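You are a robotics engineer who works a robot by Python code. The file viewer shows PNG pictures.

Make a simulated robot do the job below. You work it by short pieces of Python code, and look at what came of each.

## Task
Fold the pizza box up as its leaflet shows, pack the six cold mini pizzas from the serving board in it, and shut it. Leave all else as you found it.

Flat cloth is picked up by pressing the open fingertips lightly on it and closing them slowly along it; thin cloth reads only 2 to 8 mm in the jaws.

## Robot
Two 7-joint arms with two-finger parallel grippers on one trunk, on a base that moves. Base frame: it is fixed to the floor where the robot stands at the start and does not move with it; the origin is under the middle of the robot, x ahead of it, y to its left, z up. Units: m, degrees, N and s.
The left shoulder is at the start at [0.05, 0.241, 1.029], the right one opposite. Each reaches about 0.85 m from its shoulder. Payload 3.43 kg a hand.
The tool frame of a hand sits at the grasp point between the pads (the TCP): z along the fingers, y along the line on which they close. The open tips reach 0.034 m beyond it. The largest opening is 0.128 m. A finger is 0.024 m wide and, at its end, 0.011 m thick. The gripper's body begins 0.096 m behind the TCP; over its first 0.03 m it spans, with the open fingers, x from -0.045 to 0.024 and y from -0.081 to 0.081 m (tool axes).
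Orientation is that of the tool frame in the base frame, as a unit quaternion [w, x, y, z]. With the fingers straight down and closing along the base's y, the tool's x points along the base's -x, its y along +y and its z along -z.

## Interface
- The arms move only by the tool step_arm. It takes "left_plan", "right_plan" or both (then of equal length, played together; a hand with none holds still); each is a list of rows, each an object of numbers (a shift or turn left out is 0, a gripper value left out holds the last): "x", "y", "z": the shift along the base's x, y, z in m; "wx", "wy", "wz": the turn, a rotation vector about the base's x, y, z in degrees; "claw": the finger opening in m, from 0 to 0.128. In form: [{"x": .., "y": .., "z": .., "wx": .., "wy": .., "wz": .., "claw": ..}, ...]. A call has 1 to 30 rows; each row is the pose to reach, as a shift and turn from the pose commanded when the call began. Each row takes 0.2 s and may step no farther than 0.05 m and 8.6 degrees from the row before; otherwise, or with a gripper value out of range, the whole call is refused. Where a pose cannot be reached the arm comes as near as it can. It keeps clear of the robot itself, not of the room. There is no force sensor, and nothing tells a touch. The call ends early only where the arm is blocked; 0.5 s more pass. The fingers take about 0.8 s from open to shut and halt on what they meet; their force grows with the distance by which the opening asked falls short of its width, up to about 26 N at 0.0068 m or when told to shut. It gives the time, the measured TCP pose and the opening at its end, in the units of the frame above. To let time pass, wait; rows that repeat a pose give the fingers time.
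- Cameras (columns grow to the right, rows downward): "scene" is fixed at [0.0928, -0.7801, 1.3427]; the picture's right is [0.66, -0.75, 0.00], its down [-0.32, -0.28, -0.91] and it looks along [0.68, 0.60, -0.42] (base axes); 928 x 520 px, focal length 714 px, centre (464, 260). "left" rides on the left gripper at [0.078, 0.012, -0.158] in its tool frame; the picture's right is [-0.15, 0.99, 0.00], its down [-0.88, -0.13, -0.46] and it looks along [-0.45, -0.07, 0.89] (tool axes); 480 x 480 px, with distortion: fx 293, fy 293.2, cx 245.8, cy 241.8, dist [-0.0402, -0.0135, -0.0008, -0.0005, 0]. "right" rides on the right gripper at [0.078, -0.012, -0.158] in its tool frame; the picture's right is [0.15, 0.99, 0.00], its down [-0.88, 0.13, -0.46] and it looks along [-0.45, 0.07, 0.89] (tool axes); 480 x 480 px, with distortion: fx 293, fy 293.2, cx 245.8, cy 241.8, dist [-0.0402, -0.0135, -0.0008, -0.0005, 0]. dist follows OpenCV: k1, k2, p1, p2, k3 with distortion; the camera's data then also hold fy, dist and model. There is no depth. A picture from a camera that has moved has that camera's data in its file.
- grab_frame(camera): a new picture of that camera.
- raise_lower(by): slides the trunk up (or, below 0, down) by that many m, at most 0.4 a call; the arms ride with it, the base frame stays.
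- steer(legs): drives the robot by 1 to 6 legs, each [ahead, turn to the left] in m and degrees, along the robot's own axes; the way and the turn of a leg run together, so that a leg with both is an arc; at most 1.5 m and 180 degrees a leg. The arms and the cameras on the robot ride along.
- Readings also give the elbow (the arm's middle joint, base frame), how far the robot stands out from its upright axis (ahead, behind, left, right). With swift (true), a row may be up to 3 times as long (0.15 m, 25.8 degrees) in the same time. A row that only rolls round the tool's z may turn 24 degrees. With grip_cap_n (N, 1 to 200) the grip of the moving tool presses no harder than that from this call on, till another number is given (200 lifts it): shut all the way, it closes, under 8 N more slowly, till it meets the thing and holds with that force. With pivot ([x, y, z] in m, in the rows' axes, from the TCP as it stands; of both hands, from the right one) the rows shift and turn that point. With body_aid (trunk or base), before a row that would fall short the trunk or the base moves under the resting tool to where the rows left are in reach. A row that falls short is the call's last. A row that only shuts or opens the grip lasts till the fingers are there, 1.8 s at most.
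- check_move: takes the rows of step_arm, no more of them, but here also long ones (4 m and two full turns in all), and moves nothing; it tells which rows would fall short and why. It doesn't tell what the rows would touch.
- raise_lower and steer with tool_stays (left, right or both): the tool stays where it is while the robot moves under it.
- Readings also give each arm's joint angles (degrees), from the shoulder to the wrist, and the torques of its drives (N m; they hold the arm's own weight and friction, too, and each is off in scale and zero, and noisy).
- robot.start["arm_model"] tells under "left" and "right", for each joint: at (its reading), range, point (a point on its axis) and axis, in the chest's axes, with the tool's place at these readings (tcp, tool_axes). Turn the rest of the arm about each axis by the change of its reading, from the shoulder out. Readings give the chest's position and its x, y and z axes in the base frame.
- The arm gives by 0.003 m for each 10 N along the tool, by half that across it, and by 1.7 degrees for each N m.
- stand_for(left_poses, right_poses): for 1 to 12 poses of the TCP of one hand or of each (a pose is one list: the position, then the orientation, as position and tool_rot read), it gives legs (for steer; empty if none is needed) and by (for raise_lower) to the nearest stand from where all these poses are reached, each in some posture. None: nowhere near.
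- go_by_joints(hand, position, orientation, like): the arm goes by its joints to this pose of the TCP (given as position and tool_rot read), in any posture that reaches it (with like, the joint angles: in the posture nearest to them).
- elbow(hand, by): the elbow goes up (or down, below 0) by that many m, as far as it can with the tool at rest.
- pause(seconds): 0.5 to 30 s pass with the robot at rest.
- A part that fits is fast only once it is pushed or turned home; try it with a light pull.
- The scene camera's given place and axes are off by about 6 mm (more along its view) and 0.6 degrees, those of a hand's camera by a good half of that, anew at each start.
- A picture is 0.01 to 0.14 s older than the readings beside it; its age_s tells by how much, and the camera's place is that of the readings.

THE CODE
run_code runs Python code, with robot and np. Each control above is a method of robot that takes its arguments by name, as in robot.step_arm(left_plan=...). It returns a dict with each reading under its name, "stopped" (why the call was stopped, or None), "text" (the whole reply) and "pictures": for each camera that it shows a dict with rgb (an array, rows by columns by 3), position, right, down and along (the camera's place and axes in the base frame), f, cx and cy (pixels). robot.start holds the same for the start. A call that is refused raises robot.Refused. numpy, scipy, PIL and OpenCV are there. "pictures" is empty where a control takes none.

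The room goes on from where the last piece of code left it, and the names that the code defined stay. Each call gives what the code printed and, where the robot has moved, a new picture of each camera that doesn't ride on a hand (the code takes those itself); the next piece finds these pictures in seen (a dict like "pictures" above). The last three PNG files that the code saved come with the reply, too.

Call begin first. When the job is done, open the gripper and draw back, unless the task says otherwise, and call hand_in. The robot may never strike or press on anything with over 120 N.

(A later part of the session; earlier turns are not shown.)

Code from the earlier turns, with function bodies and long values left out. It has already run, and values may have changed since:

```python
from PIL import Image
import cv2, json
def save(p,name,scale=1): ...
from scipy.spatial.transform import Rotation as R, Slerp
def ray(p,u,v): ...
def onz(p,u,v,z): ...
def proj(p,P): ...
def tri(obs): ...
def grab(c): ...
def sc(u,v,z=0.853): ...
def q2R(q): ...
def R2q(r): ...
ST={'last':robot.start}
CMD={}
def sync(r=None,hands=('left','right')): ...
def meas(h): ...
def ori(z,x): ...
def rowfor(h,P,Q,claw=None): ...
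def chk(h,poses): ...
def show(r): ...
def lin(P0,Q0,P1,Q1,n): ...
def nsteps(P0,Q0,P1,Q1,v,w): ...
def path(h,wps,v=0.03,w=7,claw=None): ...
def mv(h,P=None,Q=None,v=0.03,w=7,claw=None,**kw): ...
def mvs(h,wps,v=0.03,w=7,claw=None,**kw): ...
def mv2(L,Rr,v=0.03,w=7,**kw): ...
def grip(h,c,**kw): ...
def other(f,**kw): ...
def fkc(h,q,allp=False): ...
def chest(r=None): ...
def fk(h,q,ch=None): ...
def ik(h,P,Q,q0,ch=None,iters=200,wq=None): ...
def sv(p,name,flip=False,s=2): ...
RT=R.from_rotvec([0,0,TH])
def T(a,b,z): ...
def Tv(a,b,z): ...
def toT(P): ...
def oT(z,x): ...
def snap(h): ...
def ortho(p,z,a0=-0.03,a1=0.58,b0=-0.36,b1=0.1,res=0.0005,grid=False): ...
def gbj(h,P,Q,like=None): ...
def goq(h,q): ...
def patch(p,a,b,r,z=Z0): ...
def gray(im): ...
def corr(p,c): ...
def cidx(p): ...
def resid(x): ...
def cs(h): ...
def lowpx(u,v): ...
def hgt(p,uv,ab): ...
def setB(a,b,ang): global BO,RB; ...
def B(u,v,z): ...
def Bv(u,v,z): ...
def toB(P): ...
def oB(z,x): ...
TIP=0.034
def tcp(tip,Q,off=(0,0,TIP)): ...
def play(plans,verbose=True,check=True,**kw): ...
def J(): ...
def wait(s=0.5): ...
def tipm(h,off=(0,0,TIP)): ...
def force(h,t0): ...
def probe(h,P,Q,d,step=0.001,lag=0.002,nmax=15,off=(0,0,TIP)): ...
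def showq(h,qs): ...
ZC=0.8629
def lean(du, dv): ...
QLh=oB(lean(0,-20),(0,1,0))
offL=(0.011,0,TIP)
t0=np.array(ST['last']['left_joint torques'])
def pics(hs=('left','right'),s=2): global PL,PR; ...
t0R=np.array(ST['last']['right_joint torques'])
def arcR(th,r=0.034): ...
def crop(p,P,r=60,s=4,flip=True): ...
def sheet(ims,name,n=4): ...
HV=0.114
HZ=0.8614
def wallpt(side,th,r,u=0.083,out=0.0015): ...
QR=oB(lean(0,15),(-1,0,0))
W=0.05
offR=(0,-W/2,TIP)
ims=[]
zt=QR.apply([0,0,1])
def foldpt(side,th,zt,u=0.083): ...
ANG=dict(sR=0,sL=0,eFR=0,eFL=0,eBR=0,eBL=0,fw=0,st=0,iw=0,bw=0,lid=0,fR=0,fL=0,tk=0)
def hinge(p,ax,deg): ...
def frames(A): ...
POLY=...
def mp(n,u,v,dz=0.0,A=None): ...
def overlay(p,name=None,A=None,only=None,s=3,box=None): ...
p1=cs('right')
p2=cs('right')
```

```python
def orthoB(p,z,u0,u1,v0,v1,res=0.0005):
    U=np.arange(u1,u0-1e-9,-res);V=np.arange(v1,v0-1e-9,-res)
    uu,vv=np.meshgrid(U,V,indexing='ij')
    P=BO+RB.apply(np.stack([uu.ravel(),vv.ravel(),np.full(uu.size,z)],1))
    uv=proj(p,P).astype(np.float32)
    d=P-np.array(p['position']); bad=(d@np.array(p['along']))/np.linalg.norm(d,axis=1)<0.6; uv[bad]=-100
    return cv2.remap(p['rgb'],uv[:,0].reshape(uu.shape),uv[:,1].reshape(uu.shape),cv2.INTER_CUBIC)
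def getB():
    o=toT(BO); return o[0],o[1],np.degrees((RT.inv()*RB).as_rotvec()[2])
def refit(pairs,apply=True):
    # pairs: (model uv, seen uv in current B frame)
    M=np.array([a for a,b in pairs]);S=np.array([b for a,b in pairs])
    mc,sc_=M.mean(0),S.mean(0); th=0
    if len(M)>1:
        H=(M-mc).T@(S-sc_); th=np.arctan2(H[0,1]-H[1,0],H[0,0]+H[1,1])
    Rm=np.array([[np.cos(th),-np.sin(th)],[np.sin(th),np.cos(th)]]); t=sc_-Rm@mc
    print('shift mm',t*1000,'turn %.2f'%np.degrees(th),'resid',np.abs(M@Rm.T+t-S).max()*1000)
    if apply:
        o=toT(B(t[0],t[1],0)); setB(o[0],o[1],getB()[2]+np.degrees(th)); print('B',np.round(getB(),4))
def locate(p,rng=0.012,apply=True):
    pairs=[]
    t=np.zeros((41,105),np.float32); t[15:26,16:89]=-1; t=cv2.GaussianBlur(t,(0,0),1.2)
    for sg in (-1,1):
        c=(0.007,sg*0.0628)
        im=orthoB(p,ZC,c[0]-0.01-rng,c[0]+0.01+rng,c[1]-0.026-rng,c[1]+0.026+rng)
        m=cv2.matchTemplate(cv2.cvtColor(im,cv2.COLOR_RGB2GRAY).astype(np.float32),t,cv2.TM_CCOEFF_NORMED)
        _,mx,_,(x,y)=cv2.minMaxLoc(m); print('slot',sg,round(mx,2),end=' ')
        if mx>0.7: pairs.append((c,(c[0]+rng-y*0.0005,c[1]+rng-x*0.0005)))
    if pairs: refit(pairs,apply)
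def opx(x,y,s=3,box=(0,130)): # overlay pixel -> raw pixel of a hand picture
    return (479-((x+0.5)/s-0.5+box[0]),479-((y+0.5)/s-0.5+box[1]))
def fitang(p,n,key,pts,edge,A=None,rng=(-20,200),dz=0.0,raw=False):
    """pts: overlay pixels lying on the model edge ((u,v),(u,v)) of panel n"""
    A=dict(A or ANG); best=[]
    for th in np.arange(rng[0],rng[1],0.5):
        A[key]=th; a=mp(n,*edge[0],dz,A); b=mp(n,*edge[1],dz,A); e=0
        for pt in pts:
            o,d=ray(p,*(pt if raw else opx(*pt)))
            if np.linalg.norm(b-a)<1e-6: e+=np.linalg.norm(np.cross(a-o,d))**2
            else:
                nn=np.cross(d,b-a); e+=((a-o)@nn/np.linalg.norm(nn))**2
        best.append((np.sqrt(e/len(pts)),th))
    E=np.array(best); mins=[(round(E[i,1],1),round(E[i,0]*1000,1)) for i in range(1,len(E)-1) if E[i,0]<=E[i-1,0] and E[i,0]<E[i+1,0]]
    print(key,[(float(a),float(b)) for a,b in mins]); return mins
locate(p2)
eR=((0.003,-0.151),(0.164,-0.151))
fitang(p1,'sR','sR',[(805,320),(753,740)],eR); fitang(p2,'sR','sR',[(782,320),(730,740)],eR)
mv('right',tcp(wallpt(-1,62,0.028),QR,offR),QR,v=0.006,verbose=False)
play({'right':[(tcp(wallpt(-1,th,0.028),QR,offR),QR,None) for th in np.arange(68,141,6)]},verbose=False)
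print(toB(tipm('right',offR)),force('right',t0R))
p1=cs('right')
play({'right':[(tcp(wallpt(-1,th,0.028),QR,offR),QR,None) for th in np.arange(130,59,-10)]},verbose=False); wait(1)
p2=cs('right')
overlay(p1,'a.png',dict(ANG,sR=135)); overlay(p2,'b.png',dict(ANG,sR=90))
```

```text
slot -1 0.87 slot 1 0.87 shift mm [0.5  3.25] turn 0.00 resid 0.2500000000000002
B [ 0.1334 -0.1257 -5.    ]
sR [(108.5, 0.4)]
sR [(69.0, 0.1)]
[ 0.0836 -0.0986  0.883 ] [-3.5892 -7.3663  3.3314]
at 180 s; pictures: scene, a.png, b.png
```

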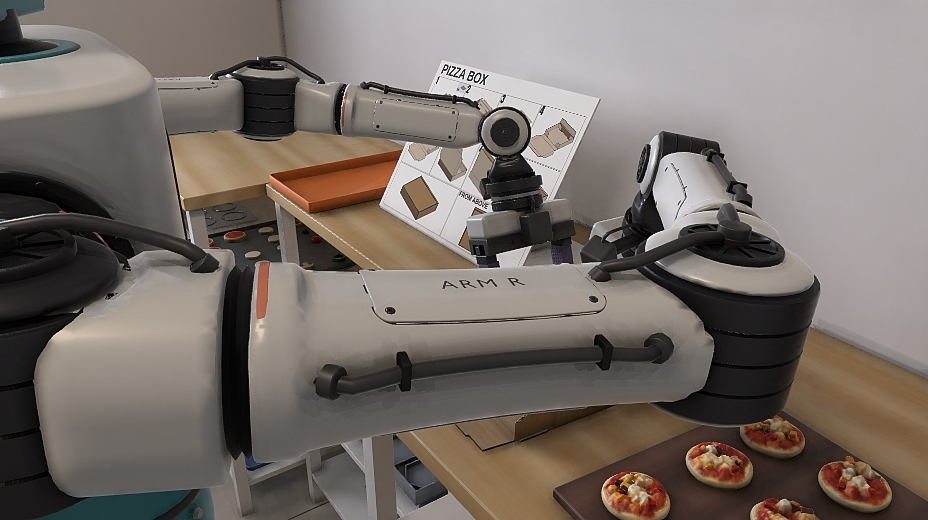

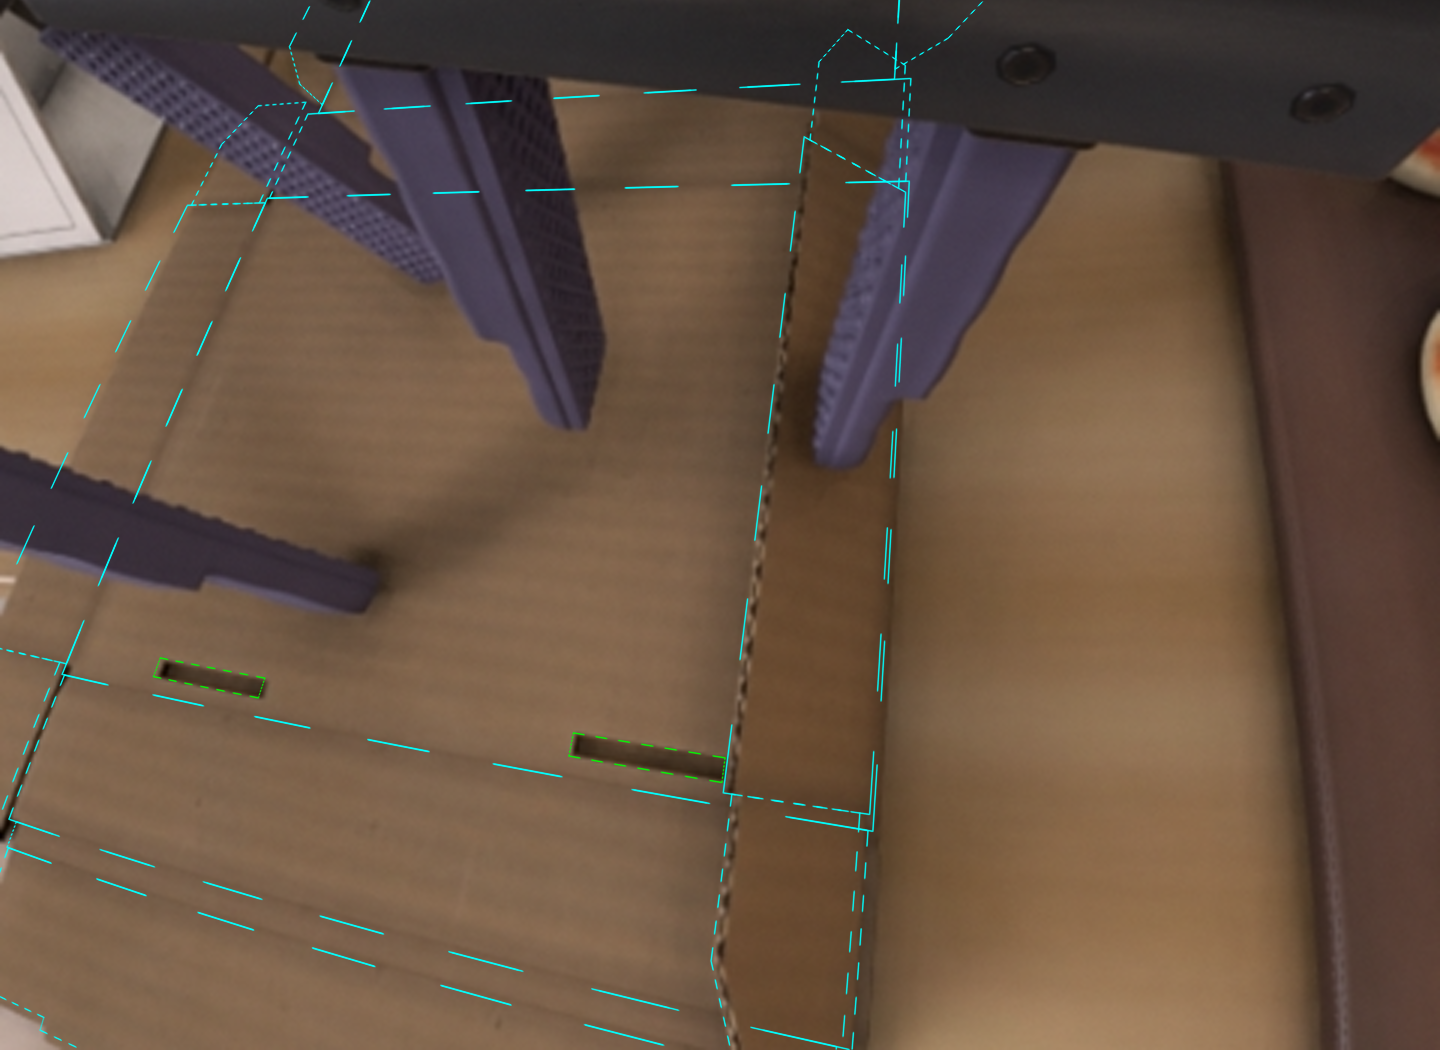

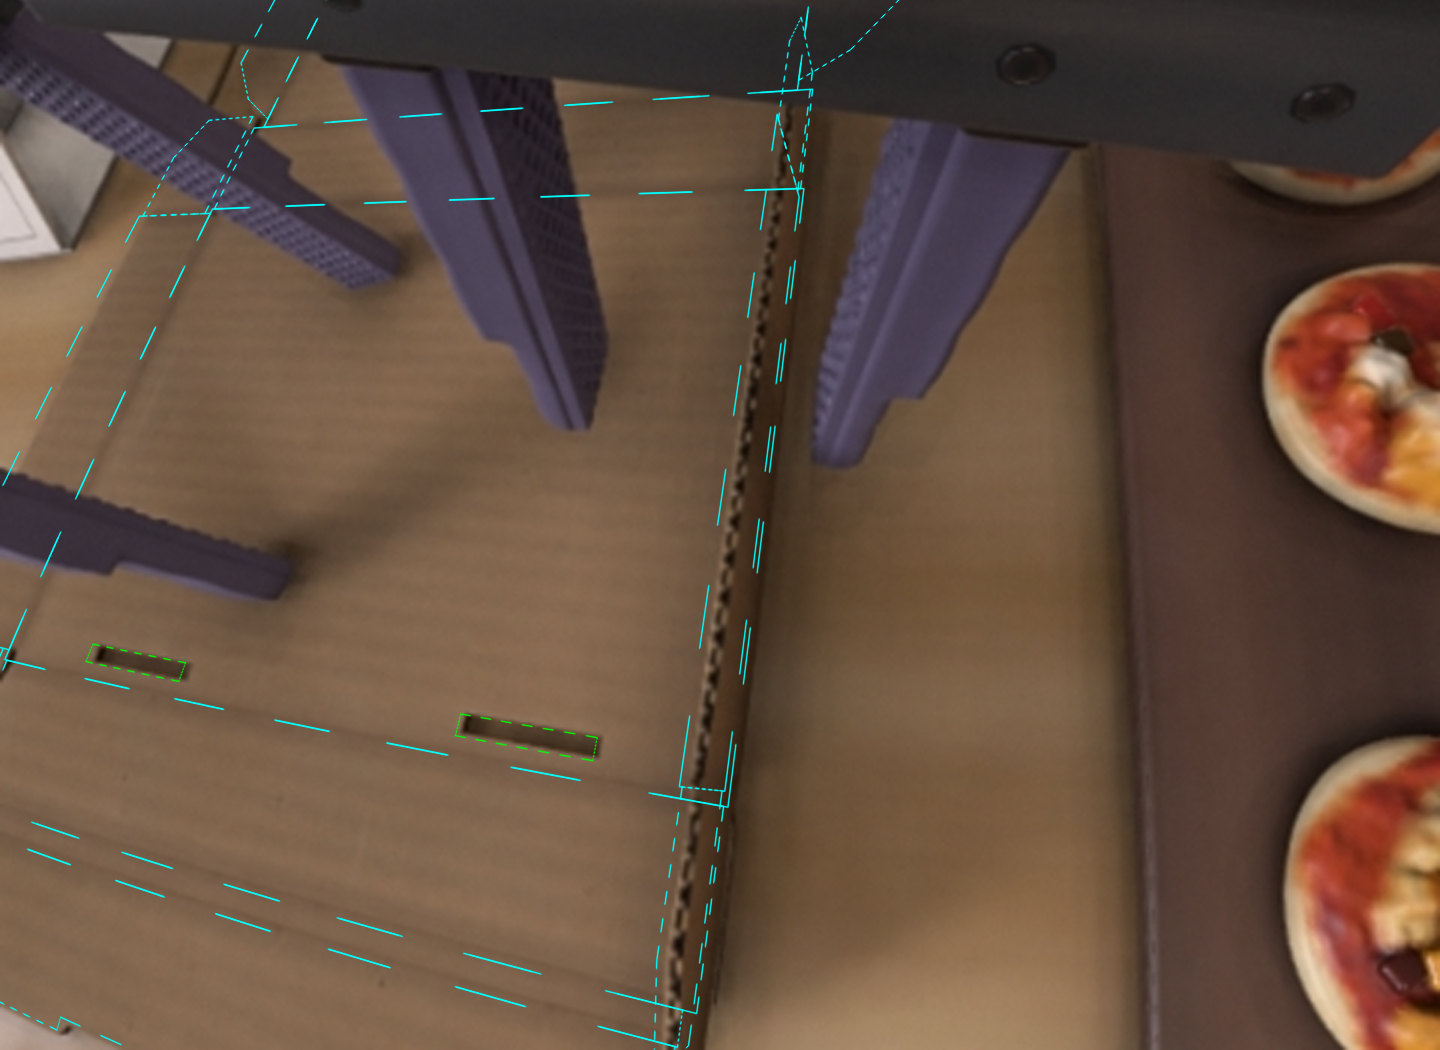

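```python
fitang(p1,'sR','sR',[(783,360),(735,740)],eR); fitang(p2,'sR','sR',[(760,320),(701,740)],eR)
play({'right':[(tcp(wallpt(-1,th,0.028),QR,offR),QR,None) for th in np.arange(70,150,6.5)]},verbose=False)
print(toB(tipm('right',offR)),force('right',t0R))
p1=cs('right')
play({'right':[(tcp(wallpt(-1,th,0.028),QR,offR),QR,None) for th in np.arange(140,59,-10)]},verbose=False); wait(1)
p2=cs('right'); locate(p2)
overlay(p2,'b.png',dict(ANG,sR=90))
```

```text
sR [(133.5, 0.2)]
sR [(87.5, 0.1)]
[ 0.0841 -0.0959  0.883 ] [-4.6884 -7.1843  8.0624]
slot -1 0.85 slot 1 0.88 shift mm [ 0.2501 -1.5281] turn 0.23 resid 0.4994943752466702
B [ 0.1335 -0.1273 -4.7701]
at 187 s; pictures: scene, b.png
```

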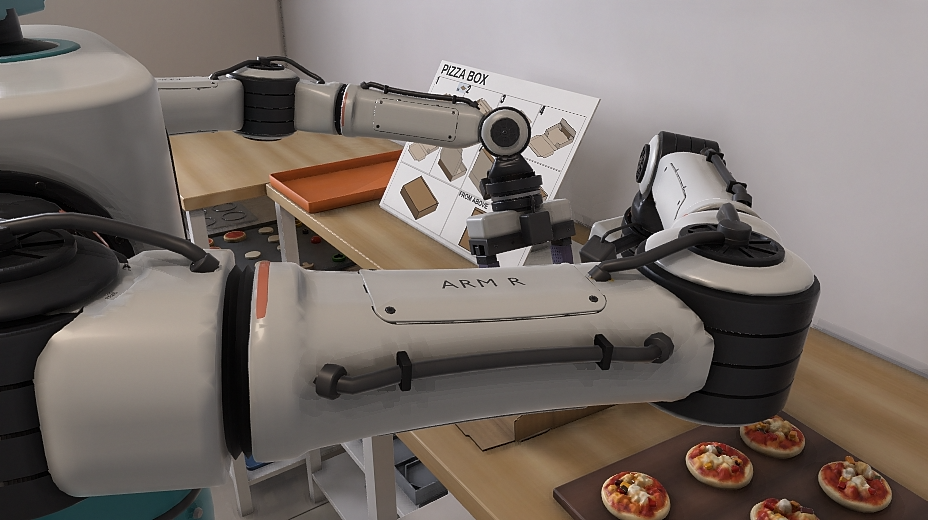

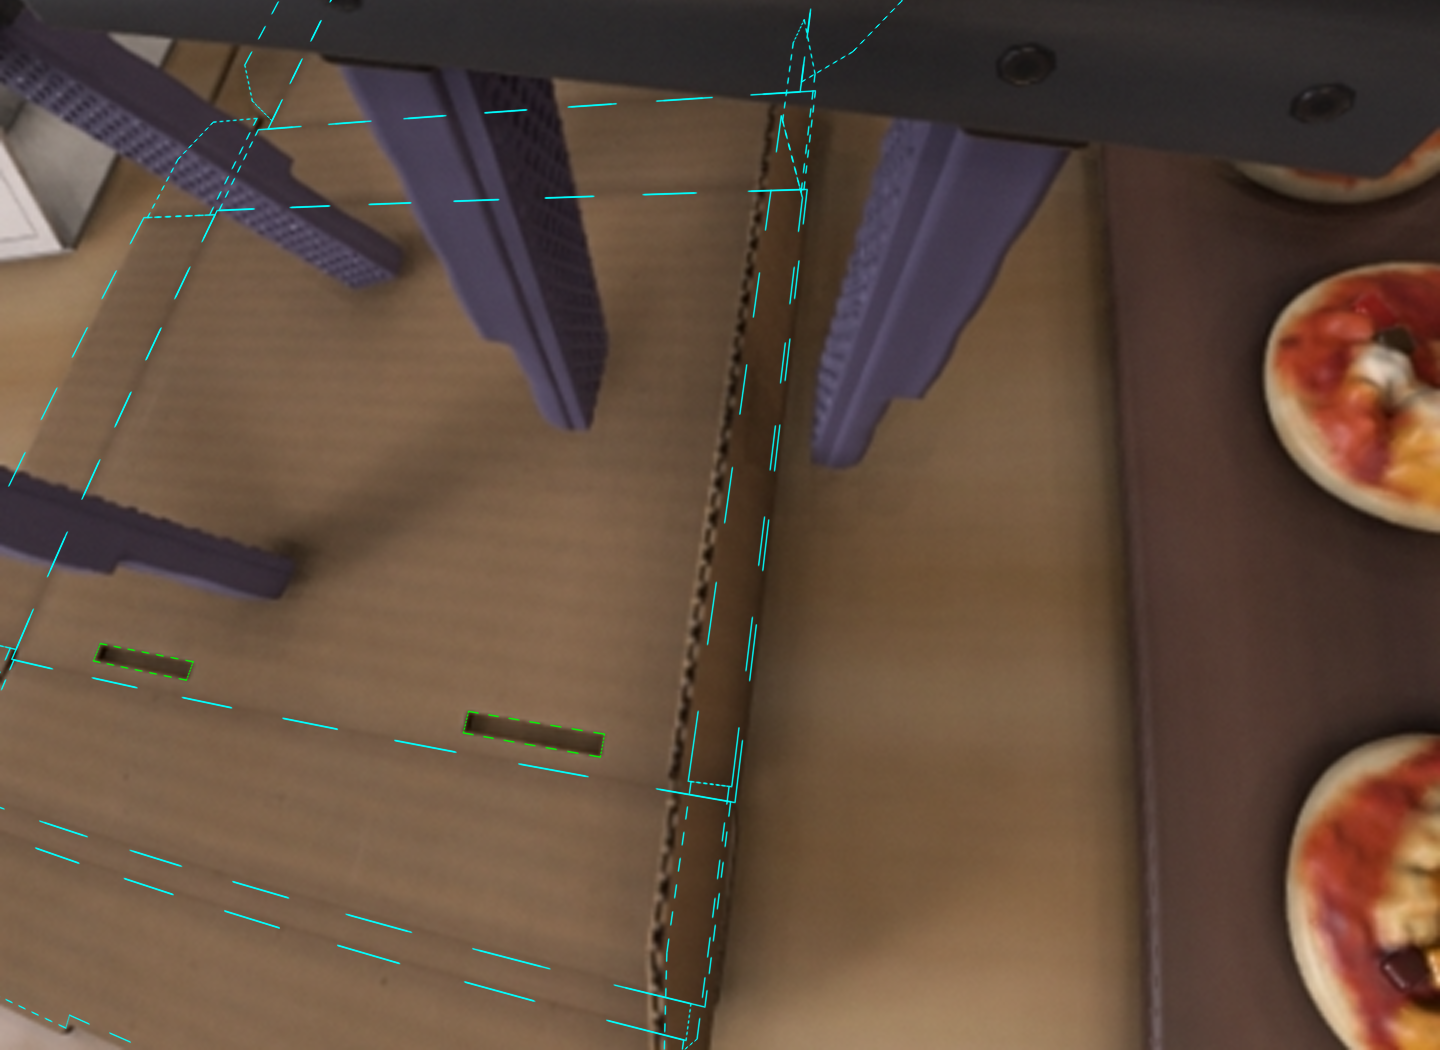

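```python
fitang(p2,'sR','sR',[(740,320),(680,740)],eR)
Q0=oB(lean(0,0),(-1,0,0)); offI=(0,W/2,TIP)
mv('right',tcp(B(0.083,-0.095,0.888),Q0,offI),Q0,v=0.006,verbose=False)
play({'right':[(tcp(wallpt(-1,th,0.028,out=-0.0015),Q0,offI),Q0,None) for th in np.arange(100,59,-8)]},verbose=False)
print(toB(tipm('right',offI)),force('right',t0R))
p1=cs('right')
mv('right',tcp(B(0.083,-0.092,0.888),Q0,offI),Q0,v=0.006,verbose=False); wait(1)
p2=cs('right'); locate(p2)
overlay(p1,'a.png',dict(ANG,sR=65));overlay(p2,'b.png',dict(ANG,sR=90))
```

```text
sR [(97.0, 0.2)]
[ 0.0828 -0.1253  0.8864] [1.1355 2.6532 1.3048]
slot -1 0.86 slot 1 0.21 shift mm [-1.5  0.5] turn 0.00 resid 0.0
B [ 0.1321 -0.1266 -4.7701]
at 192 s; pictures: scene, a.png, b.png
```

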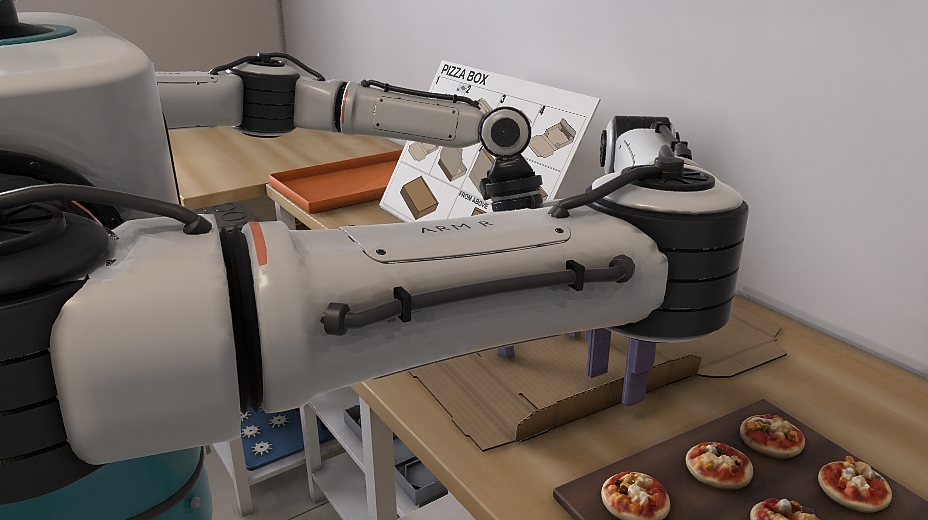

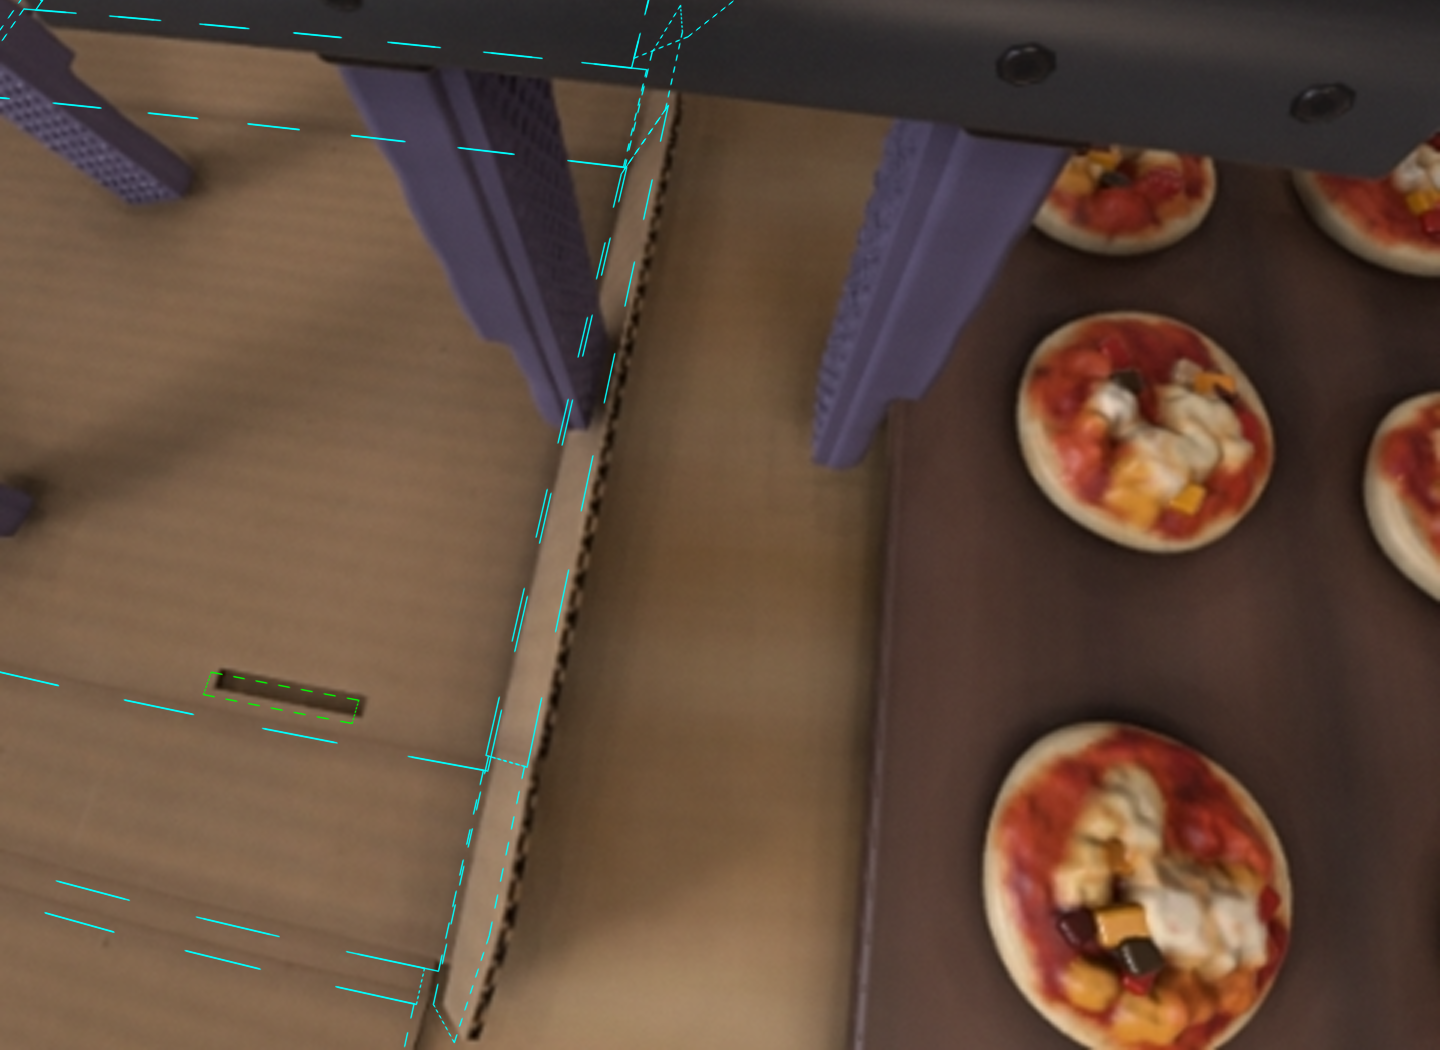

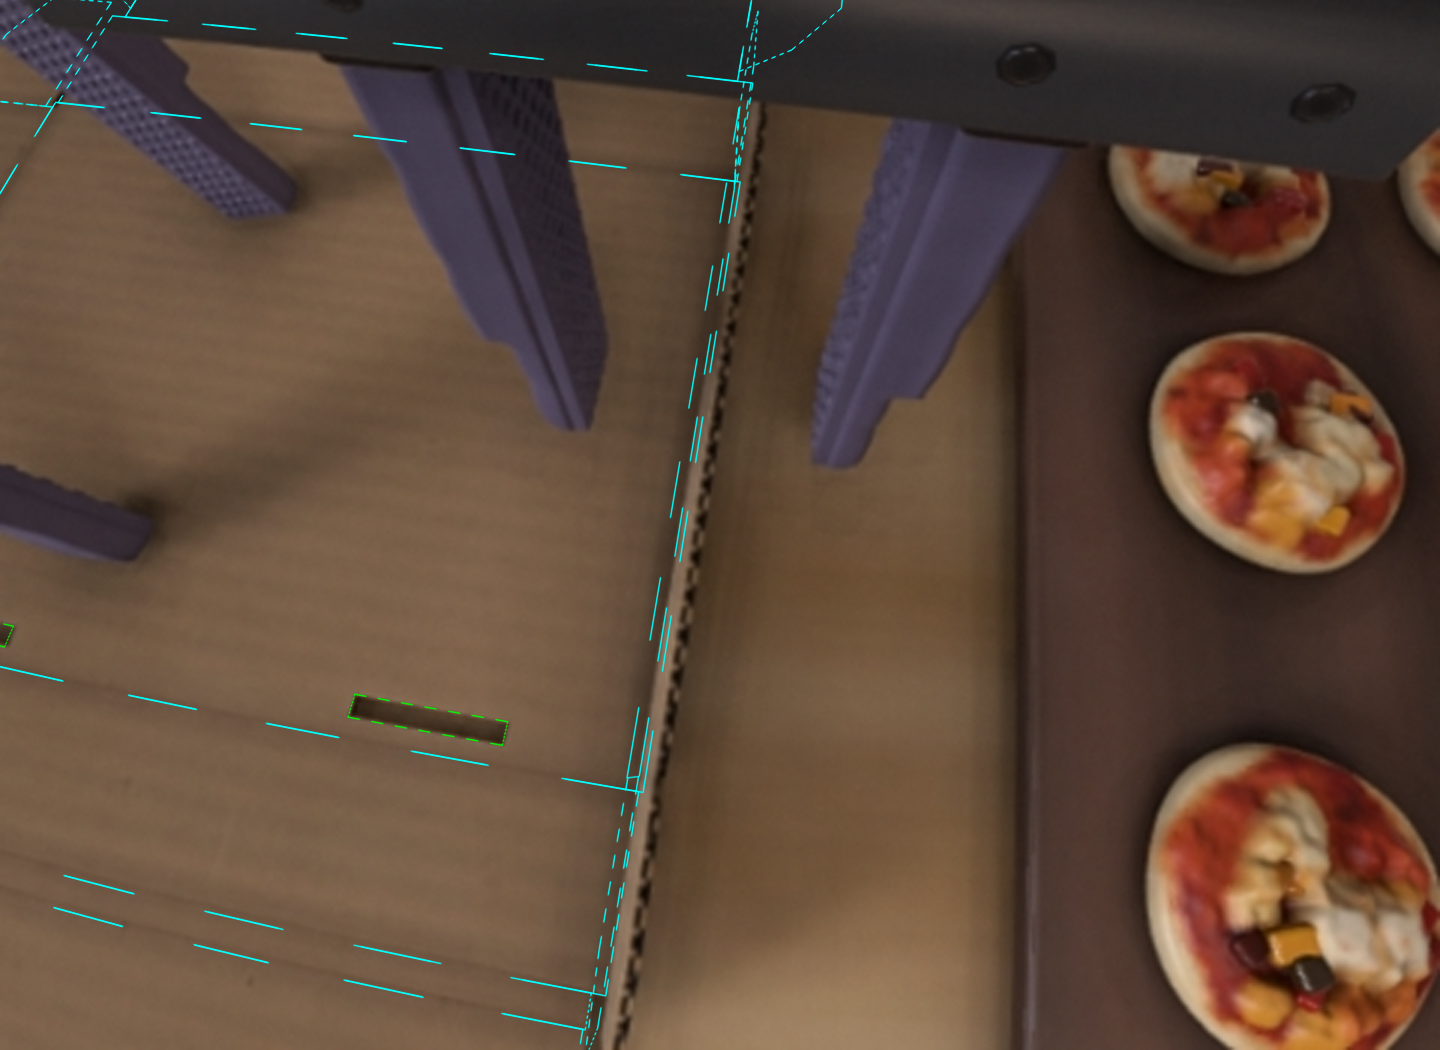

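```python
fitang(p1,'sR','sR',[(636,320),(542,740)],eR);fitang(p2,'sR','sR',[(734,320),(668,740)],eR)
setB(0.1328,-0.1270,-4.9)
mv('right',tcp(wallpt(-1,60,0.028),QR,offR),QR,v=0.006,verbose=False)
play({'right':[(tcp(wallpt(-1,th,0.028),QR,offR),QR,None) for th in np.linspace(70,142,13)]},verbose=False)
print(toB(tipm('right',offR)),force('right',t0R))
play({'right':[(tcp(wallpt(-1,th,0.028),QR,offR),QR,None) for th in np.arange(130,59,-10)]},verbose=False); wait(1)
p2=cs('right'); locate(p2,apply=False)
overlay(p2,'b.png',dict(ANG,sR=90))
```

```text
sR [(63.0, 0.8)]
sR [(81.5, 0.3)]
[ 0.0824 -0.0958  0.8828] [-1.8304 -5.825   4.8696]
slot -1 0.85 slot 1 0.87 shift mm [-1.   -1.25] turn 0.00 resid 0.7500000000000007
at 200 s; pictures: scene, b.png
```

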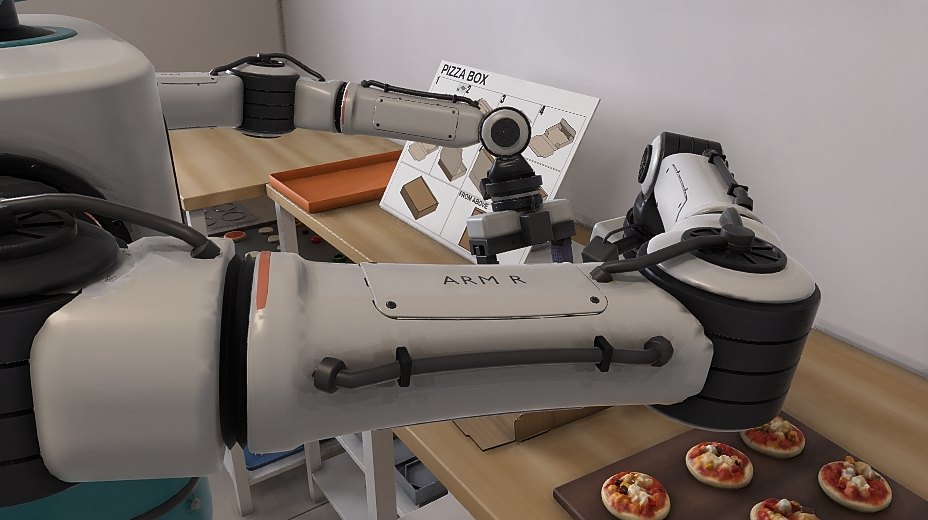

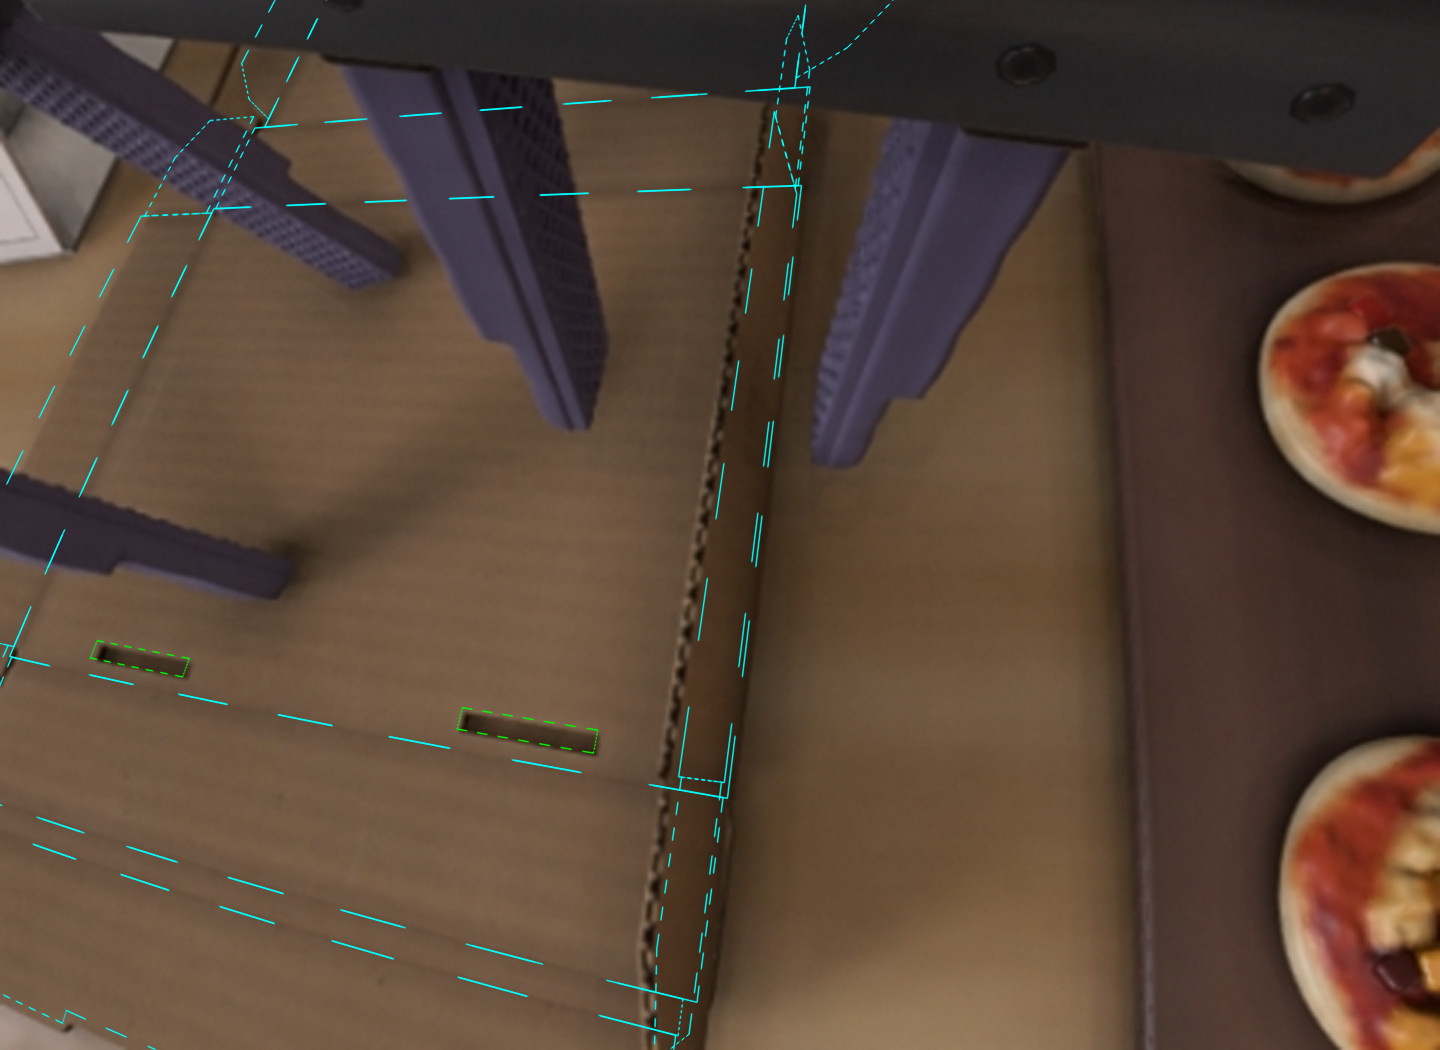

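```python
mv('right',tcp(B(0.083,-0.095,0.888),Q0,offI),Q0,v=0.006,verbose=False)
play({'right':[(tcp(wallpt(-1,th,0.028,out=-0.0015),Q0,offI),Q0,None) for th in np.linspace(100,70,5)]},verbose=False)
print(toB(tipm('right',offI)),force('right',t0R))
mv('right',tcp(B(0.083,-0.092,0.888),Q0,offI),Q0,v=0.006,verbose=False); wait(1)
p2=cs('right'); locate(p2)
overlay(p2,'b.png',dict(ANG,sR=90))
```

```text
[ 0.0829 -0.122   0.8891] [1.5071 1.69   0.9754]
slot -1 0.87 slot 1 0.21 shift mm [0.5 0. ] turn 0.00 resid 0.0
B [ 0.1333 -0.127  -4.9   ]
at 205 s; pictures: scene, b.png
```

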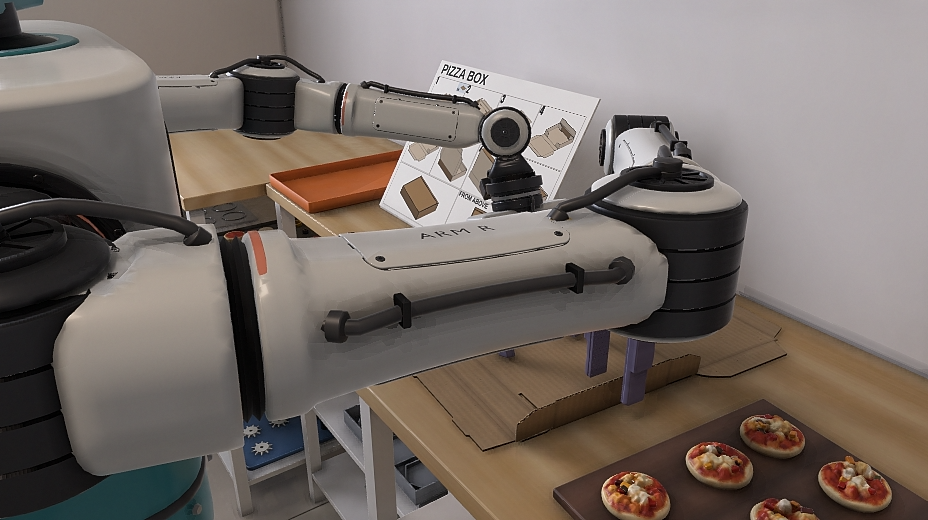

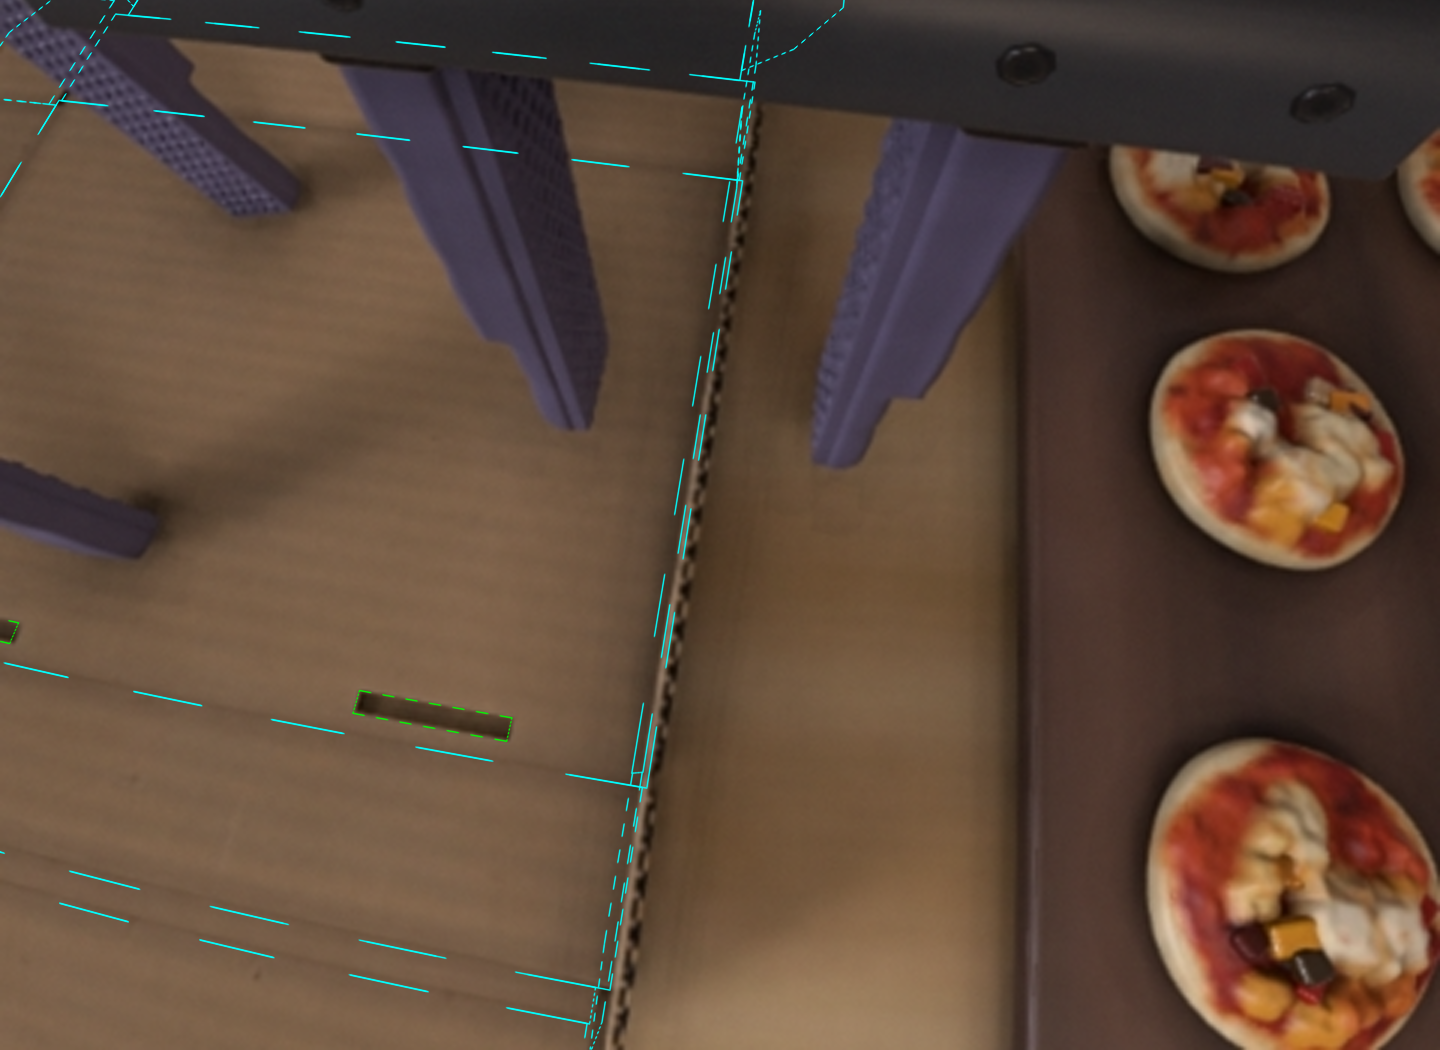

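```python
fitang(p2,'sR','sR',[(727,320),(661,740)],eR)
ANG['sR']=85
mv('right',CMD['right'][0]+[0,0,0.05],None,v=0.02,verbose=False)
mv('left',CMD['left'][0]+[0,0,0.06],None,v=0.015,verbose=False)
QL=oB(lean(0,-3),(-1,0,0)); WL=0.07; offLs=(0,WL/2,TIP)
mv('left',tcp(B(0.083,0.158,0.91),QL,offLs),QL,claw=WL)
QRh=oB(lean(0,20),(0,-1,0)); offH=(0.011,0,TIP)
mvs('right',[(tcp(B(0.083,-0.04,0.92),QRh,offH),QRh),(tcp(B(0.083,-0.035,0.875),QRh,offH),QRh)],claw=0.09);J()
t0R=np.array(ST['last']['right_joint torques'])
mv('right',tcp(B(0.083,-0.035,ZC-0.011),QRh,offH),QRh,v=0.006); print(force('right',t0R),toB(tipm('right',offH)))
mv('left',tcp(B(0.083,0.158,0.872),QL,offLs),QL,v=0.015);wait()
t0L=np.array(ST['last']['left_joint torques'])
p=cs('left'); locate(p); overlay(p,'a.png')
```

```text
sR [(85.0, 0.1)]
t=210.0 | l [ 0.7774 -0.246   0.9466] w=0.0703 err=[ 0.6 -1.   0.8] 0.1deg | r [ 0.6956 -0.4725  0.9715] w=0.0503 err=[ 0.4  0.1 -0.5] 0.2deg
t=214.1 | l [ 0.7786 -0.2459  0.9461] w=0.0703 err=[ 1.8 -0.9  0.3] 0.2deg | r [ 0.7222 -0.3984  0.911 ] w=0.0901 err=[-0.5 -1.7  0.3] 0.3deg
L [94.1, 25.3, -101.7, 65.3, 100.0, -80.8, 35.0] R [79.6, 11.4, -84.7, 60.6, 91.9, -72.1, -39.4]
t=215.2 | l [ 0.7762 -0.246   0.9477] w=0.0703 err=[-0.6 -1.   1.9] 0.2deg | r [ 0.7227 -0.3974  0.8984] w=0.0901 err=[-0.  -0.7 10.8] 0.3deg
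[-4.2497 -3.3819 19.3162] [ 0.0832 -0.0355  0.8627]
t=216.8 | l [ 0.7769 -0.246   0.9074] w=0.0703 err=[ 0.1 -1.  -0.4] 0.2deg | r [ 0.7228 -0.3975  0.8983] w=0.0901 err=[ 0.1 -0.8 10.7] 0.3deg
slot -1 0.21 slot 1 0.88 shift mm [-2.  -0.5] turn 0.00 resid 0.0
B [ 0.1313 -0.1274 -4.9   ]
at 217 s; pictures: scene, a.png
```

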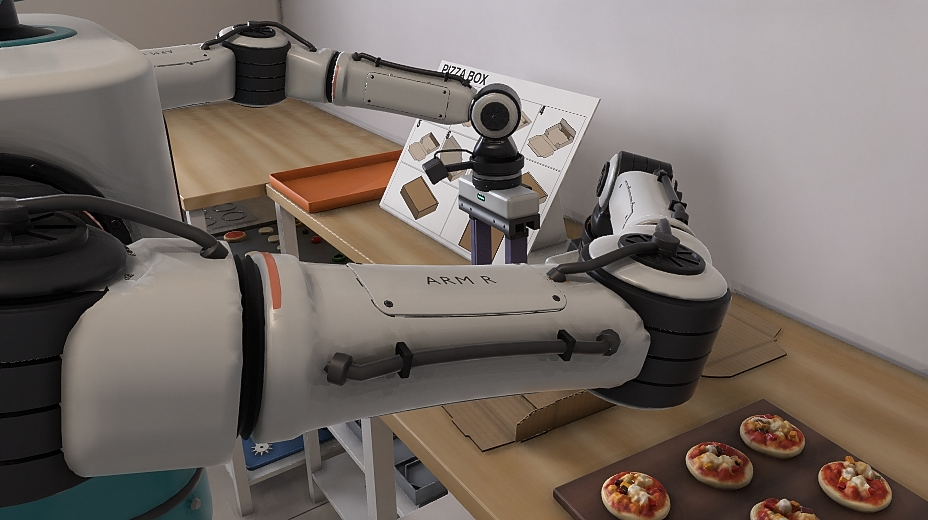

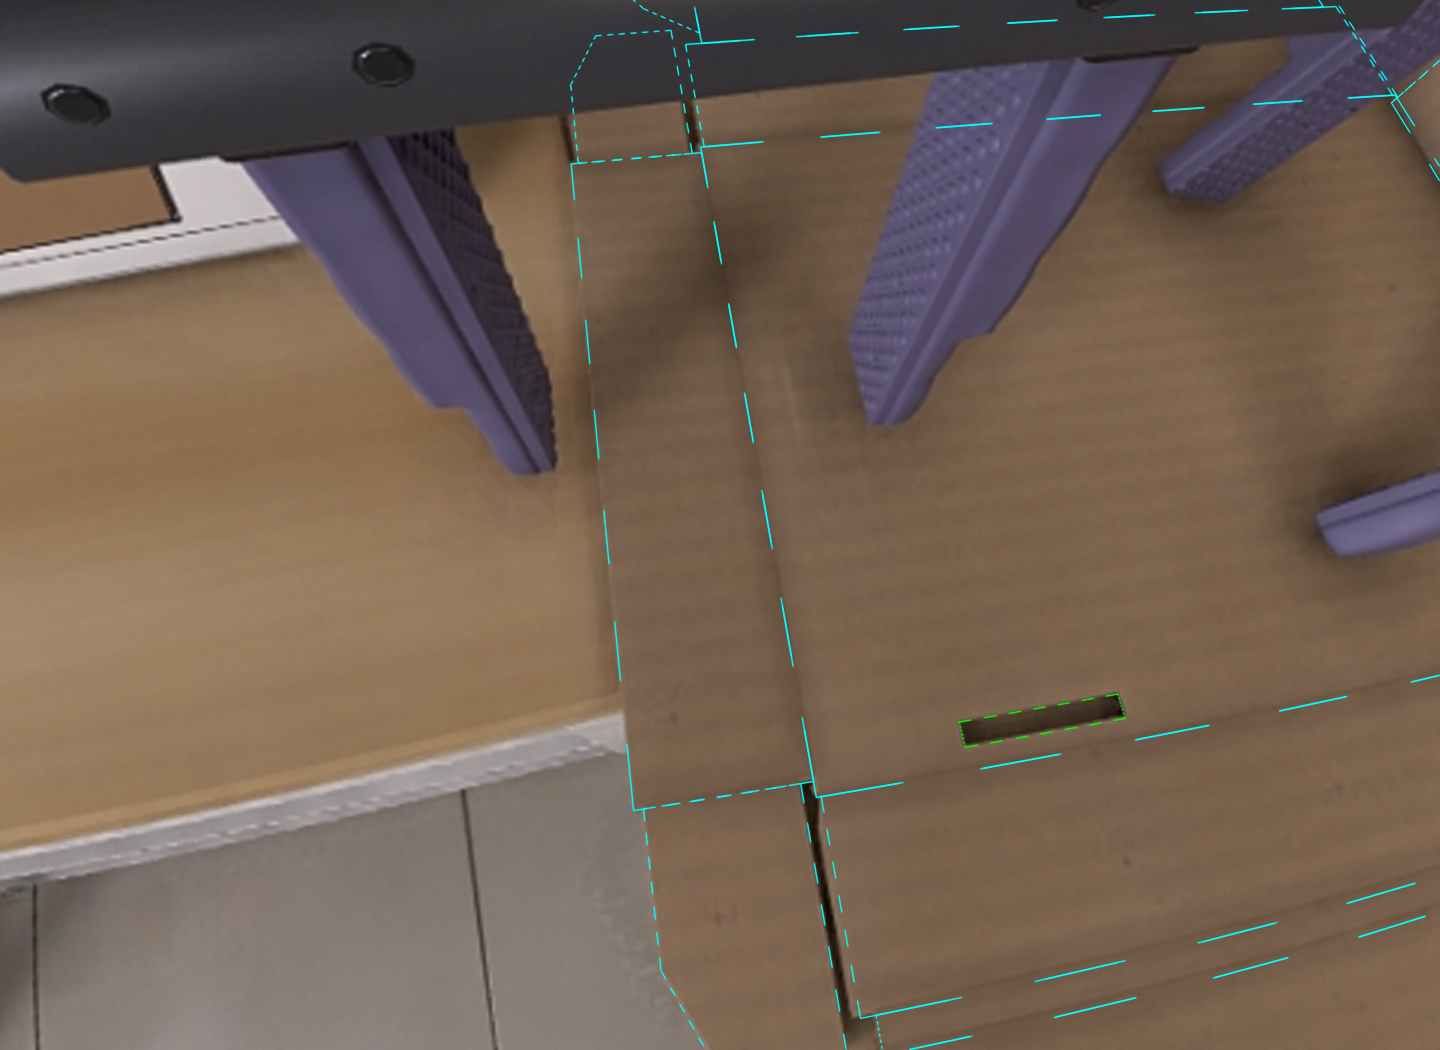

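```python
def st(h,P,Q,off,t0=None,v=0.003,claw=None):
    mv(h,tcp(P,Q,off),Q,verbose=False,v=v,claw=claw)
    m=toB(tipm(h,off)); print('cmd',toB(P),'got',m,'F',RB.inv().apply(force(h,t0)).round(1) if t0 is not None else '',ST['last'][h+'_width']); return m
for v,z in [(0.158,0.863),(0.158,0.8595),(0.158,0.8585),(0.152,0.859),(0.145,0.8595),(0.145,0.864),(0.1445,0.868),(0.144,0.872),(0.142,0.876),(0.140,0.879)]:
    st('left',B(0.083,v,z),QL,offLs,t0L)
p=cs('left'); overlay(p,'a.png',dict(ANG,sL=25))
```

```text
cmd [0.083 0.158 0.863] got [0.0824 0.1578 0.8631] F [ 0.7 -0.2 -0.9] 0.0703
cmd [0.083  0.158  0.8595] got [0.0825 0.1593 0.8609] F [-0.7 -0.2  0.9] 0.0703
cmd [0.083  0.158  0.8585] got [0.0826 0.1594 0.861 ] F [-1.5  1.2  4.2] 0.0704
cmd [0.083 0.152 0.859] got [0.083  0.1534 0.8605] F [0.3 2.5 2.2] 0.0707
cmd [0.083  0.145  0.8595] got [0.0826 0.1494 0.8596] F [-0.6  6.3  2. ] 0.0718
cmd [0.083 0.145 0.864] got [0.0824 0.1491 0.8639] F [ 1.5  5.9 -2.2] 0.0718
cmd [0.083  0.1445 0.868 ] got [0.0843 0.1488 0.8659] F [ 1.3  6.1 -2.8] 0.0719
cmd [0.083 0.144 0.872] got [0.0827 0.144  0.8728] F [-0.5 -0.4 -0.3] 0.0704
cmd [0.083 0.142 0.876] got [0.0841 0.1427 0.8751] F [-0.1  0.2 -0.1] 0.0704
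cmd [0.083 0.14  0.879] got [0.0835 0.14   0.879 ] F [ 1.3 -0.5 -1.6] 0.0704
at 225 s; pictures: scene, a.png
```

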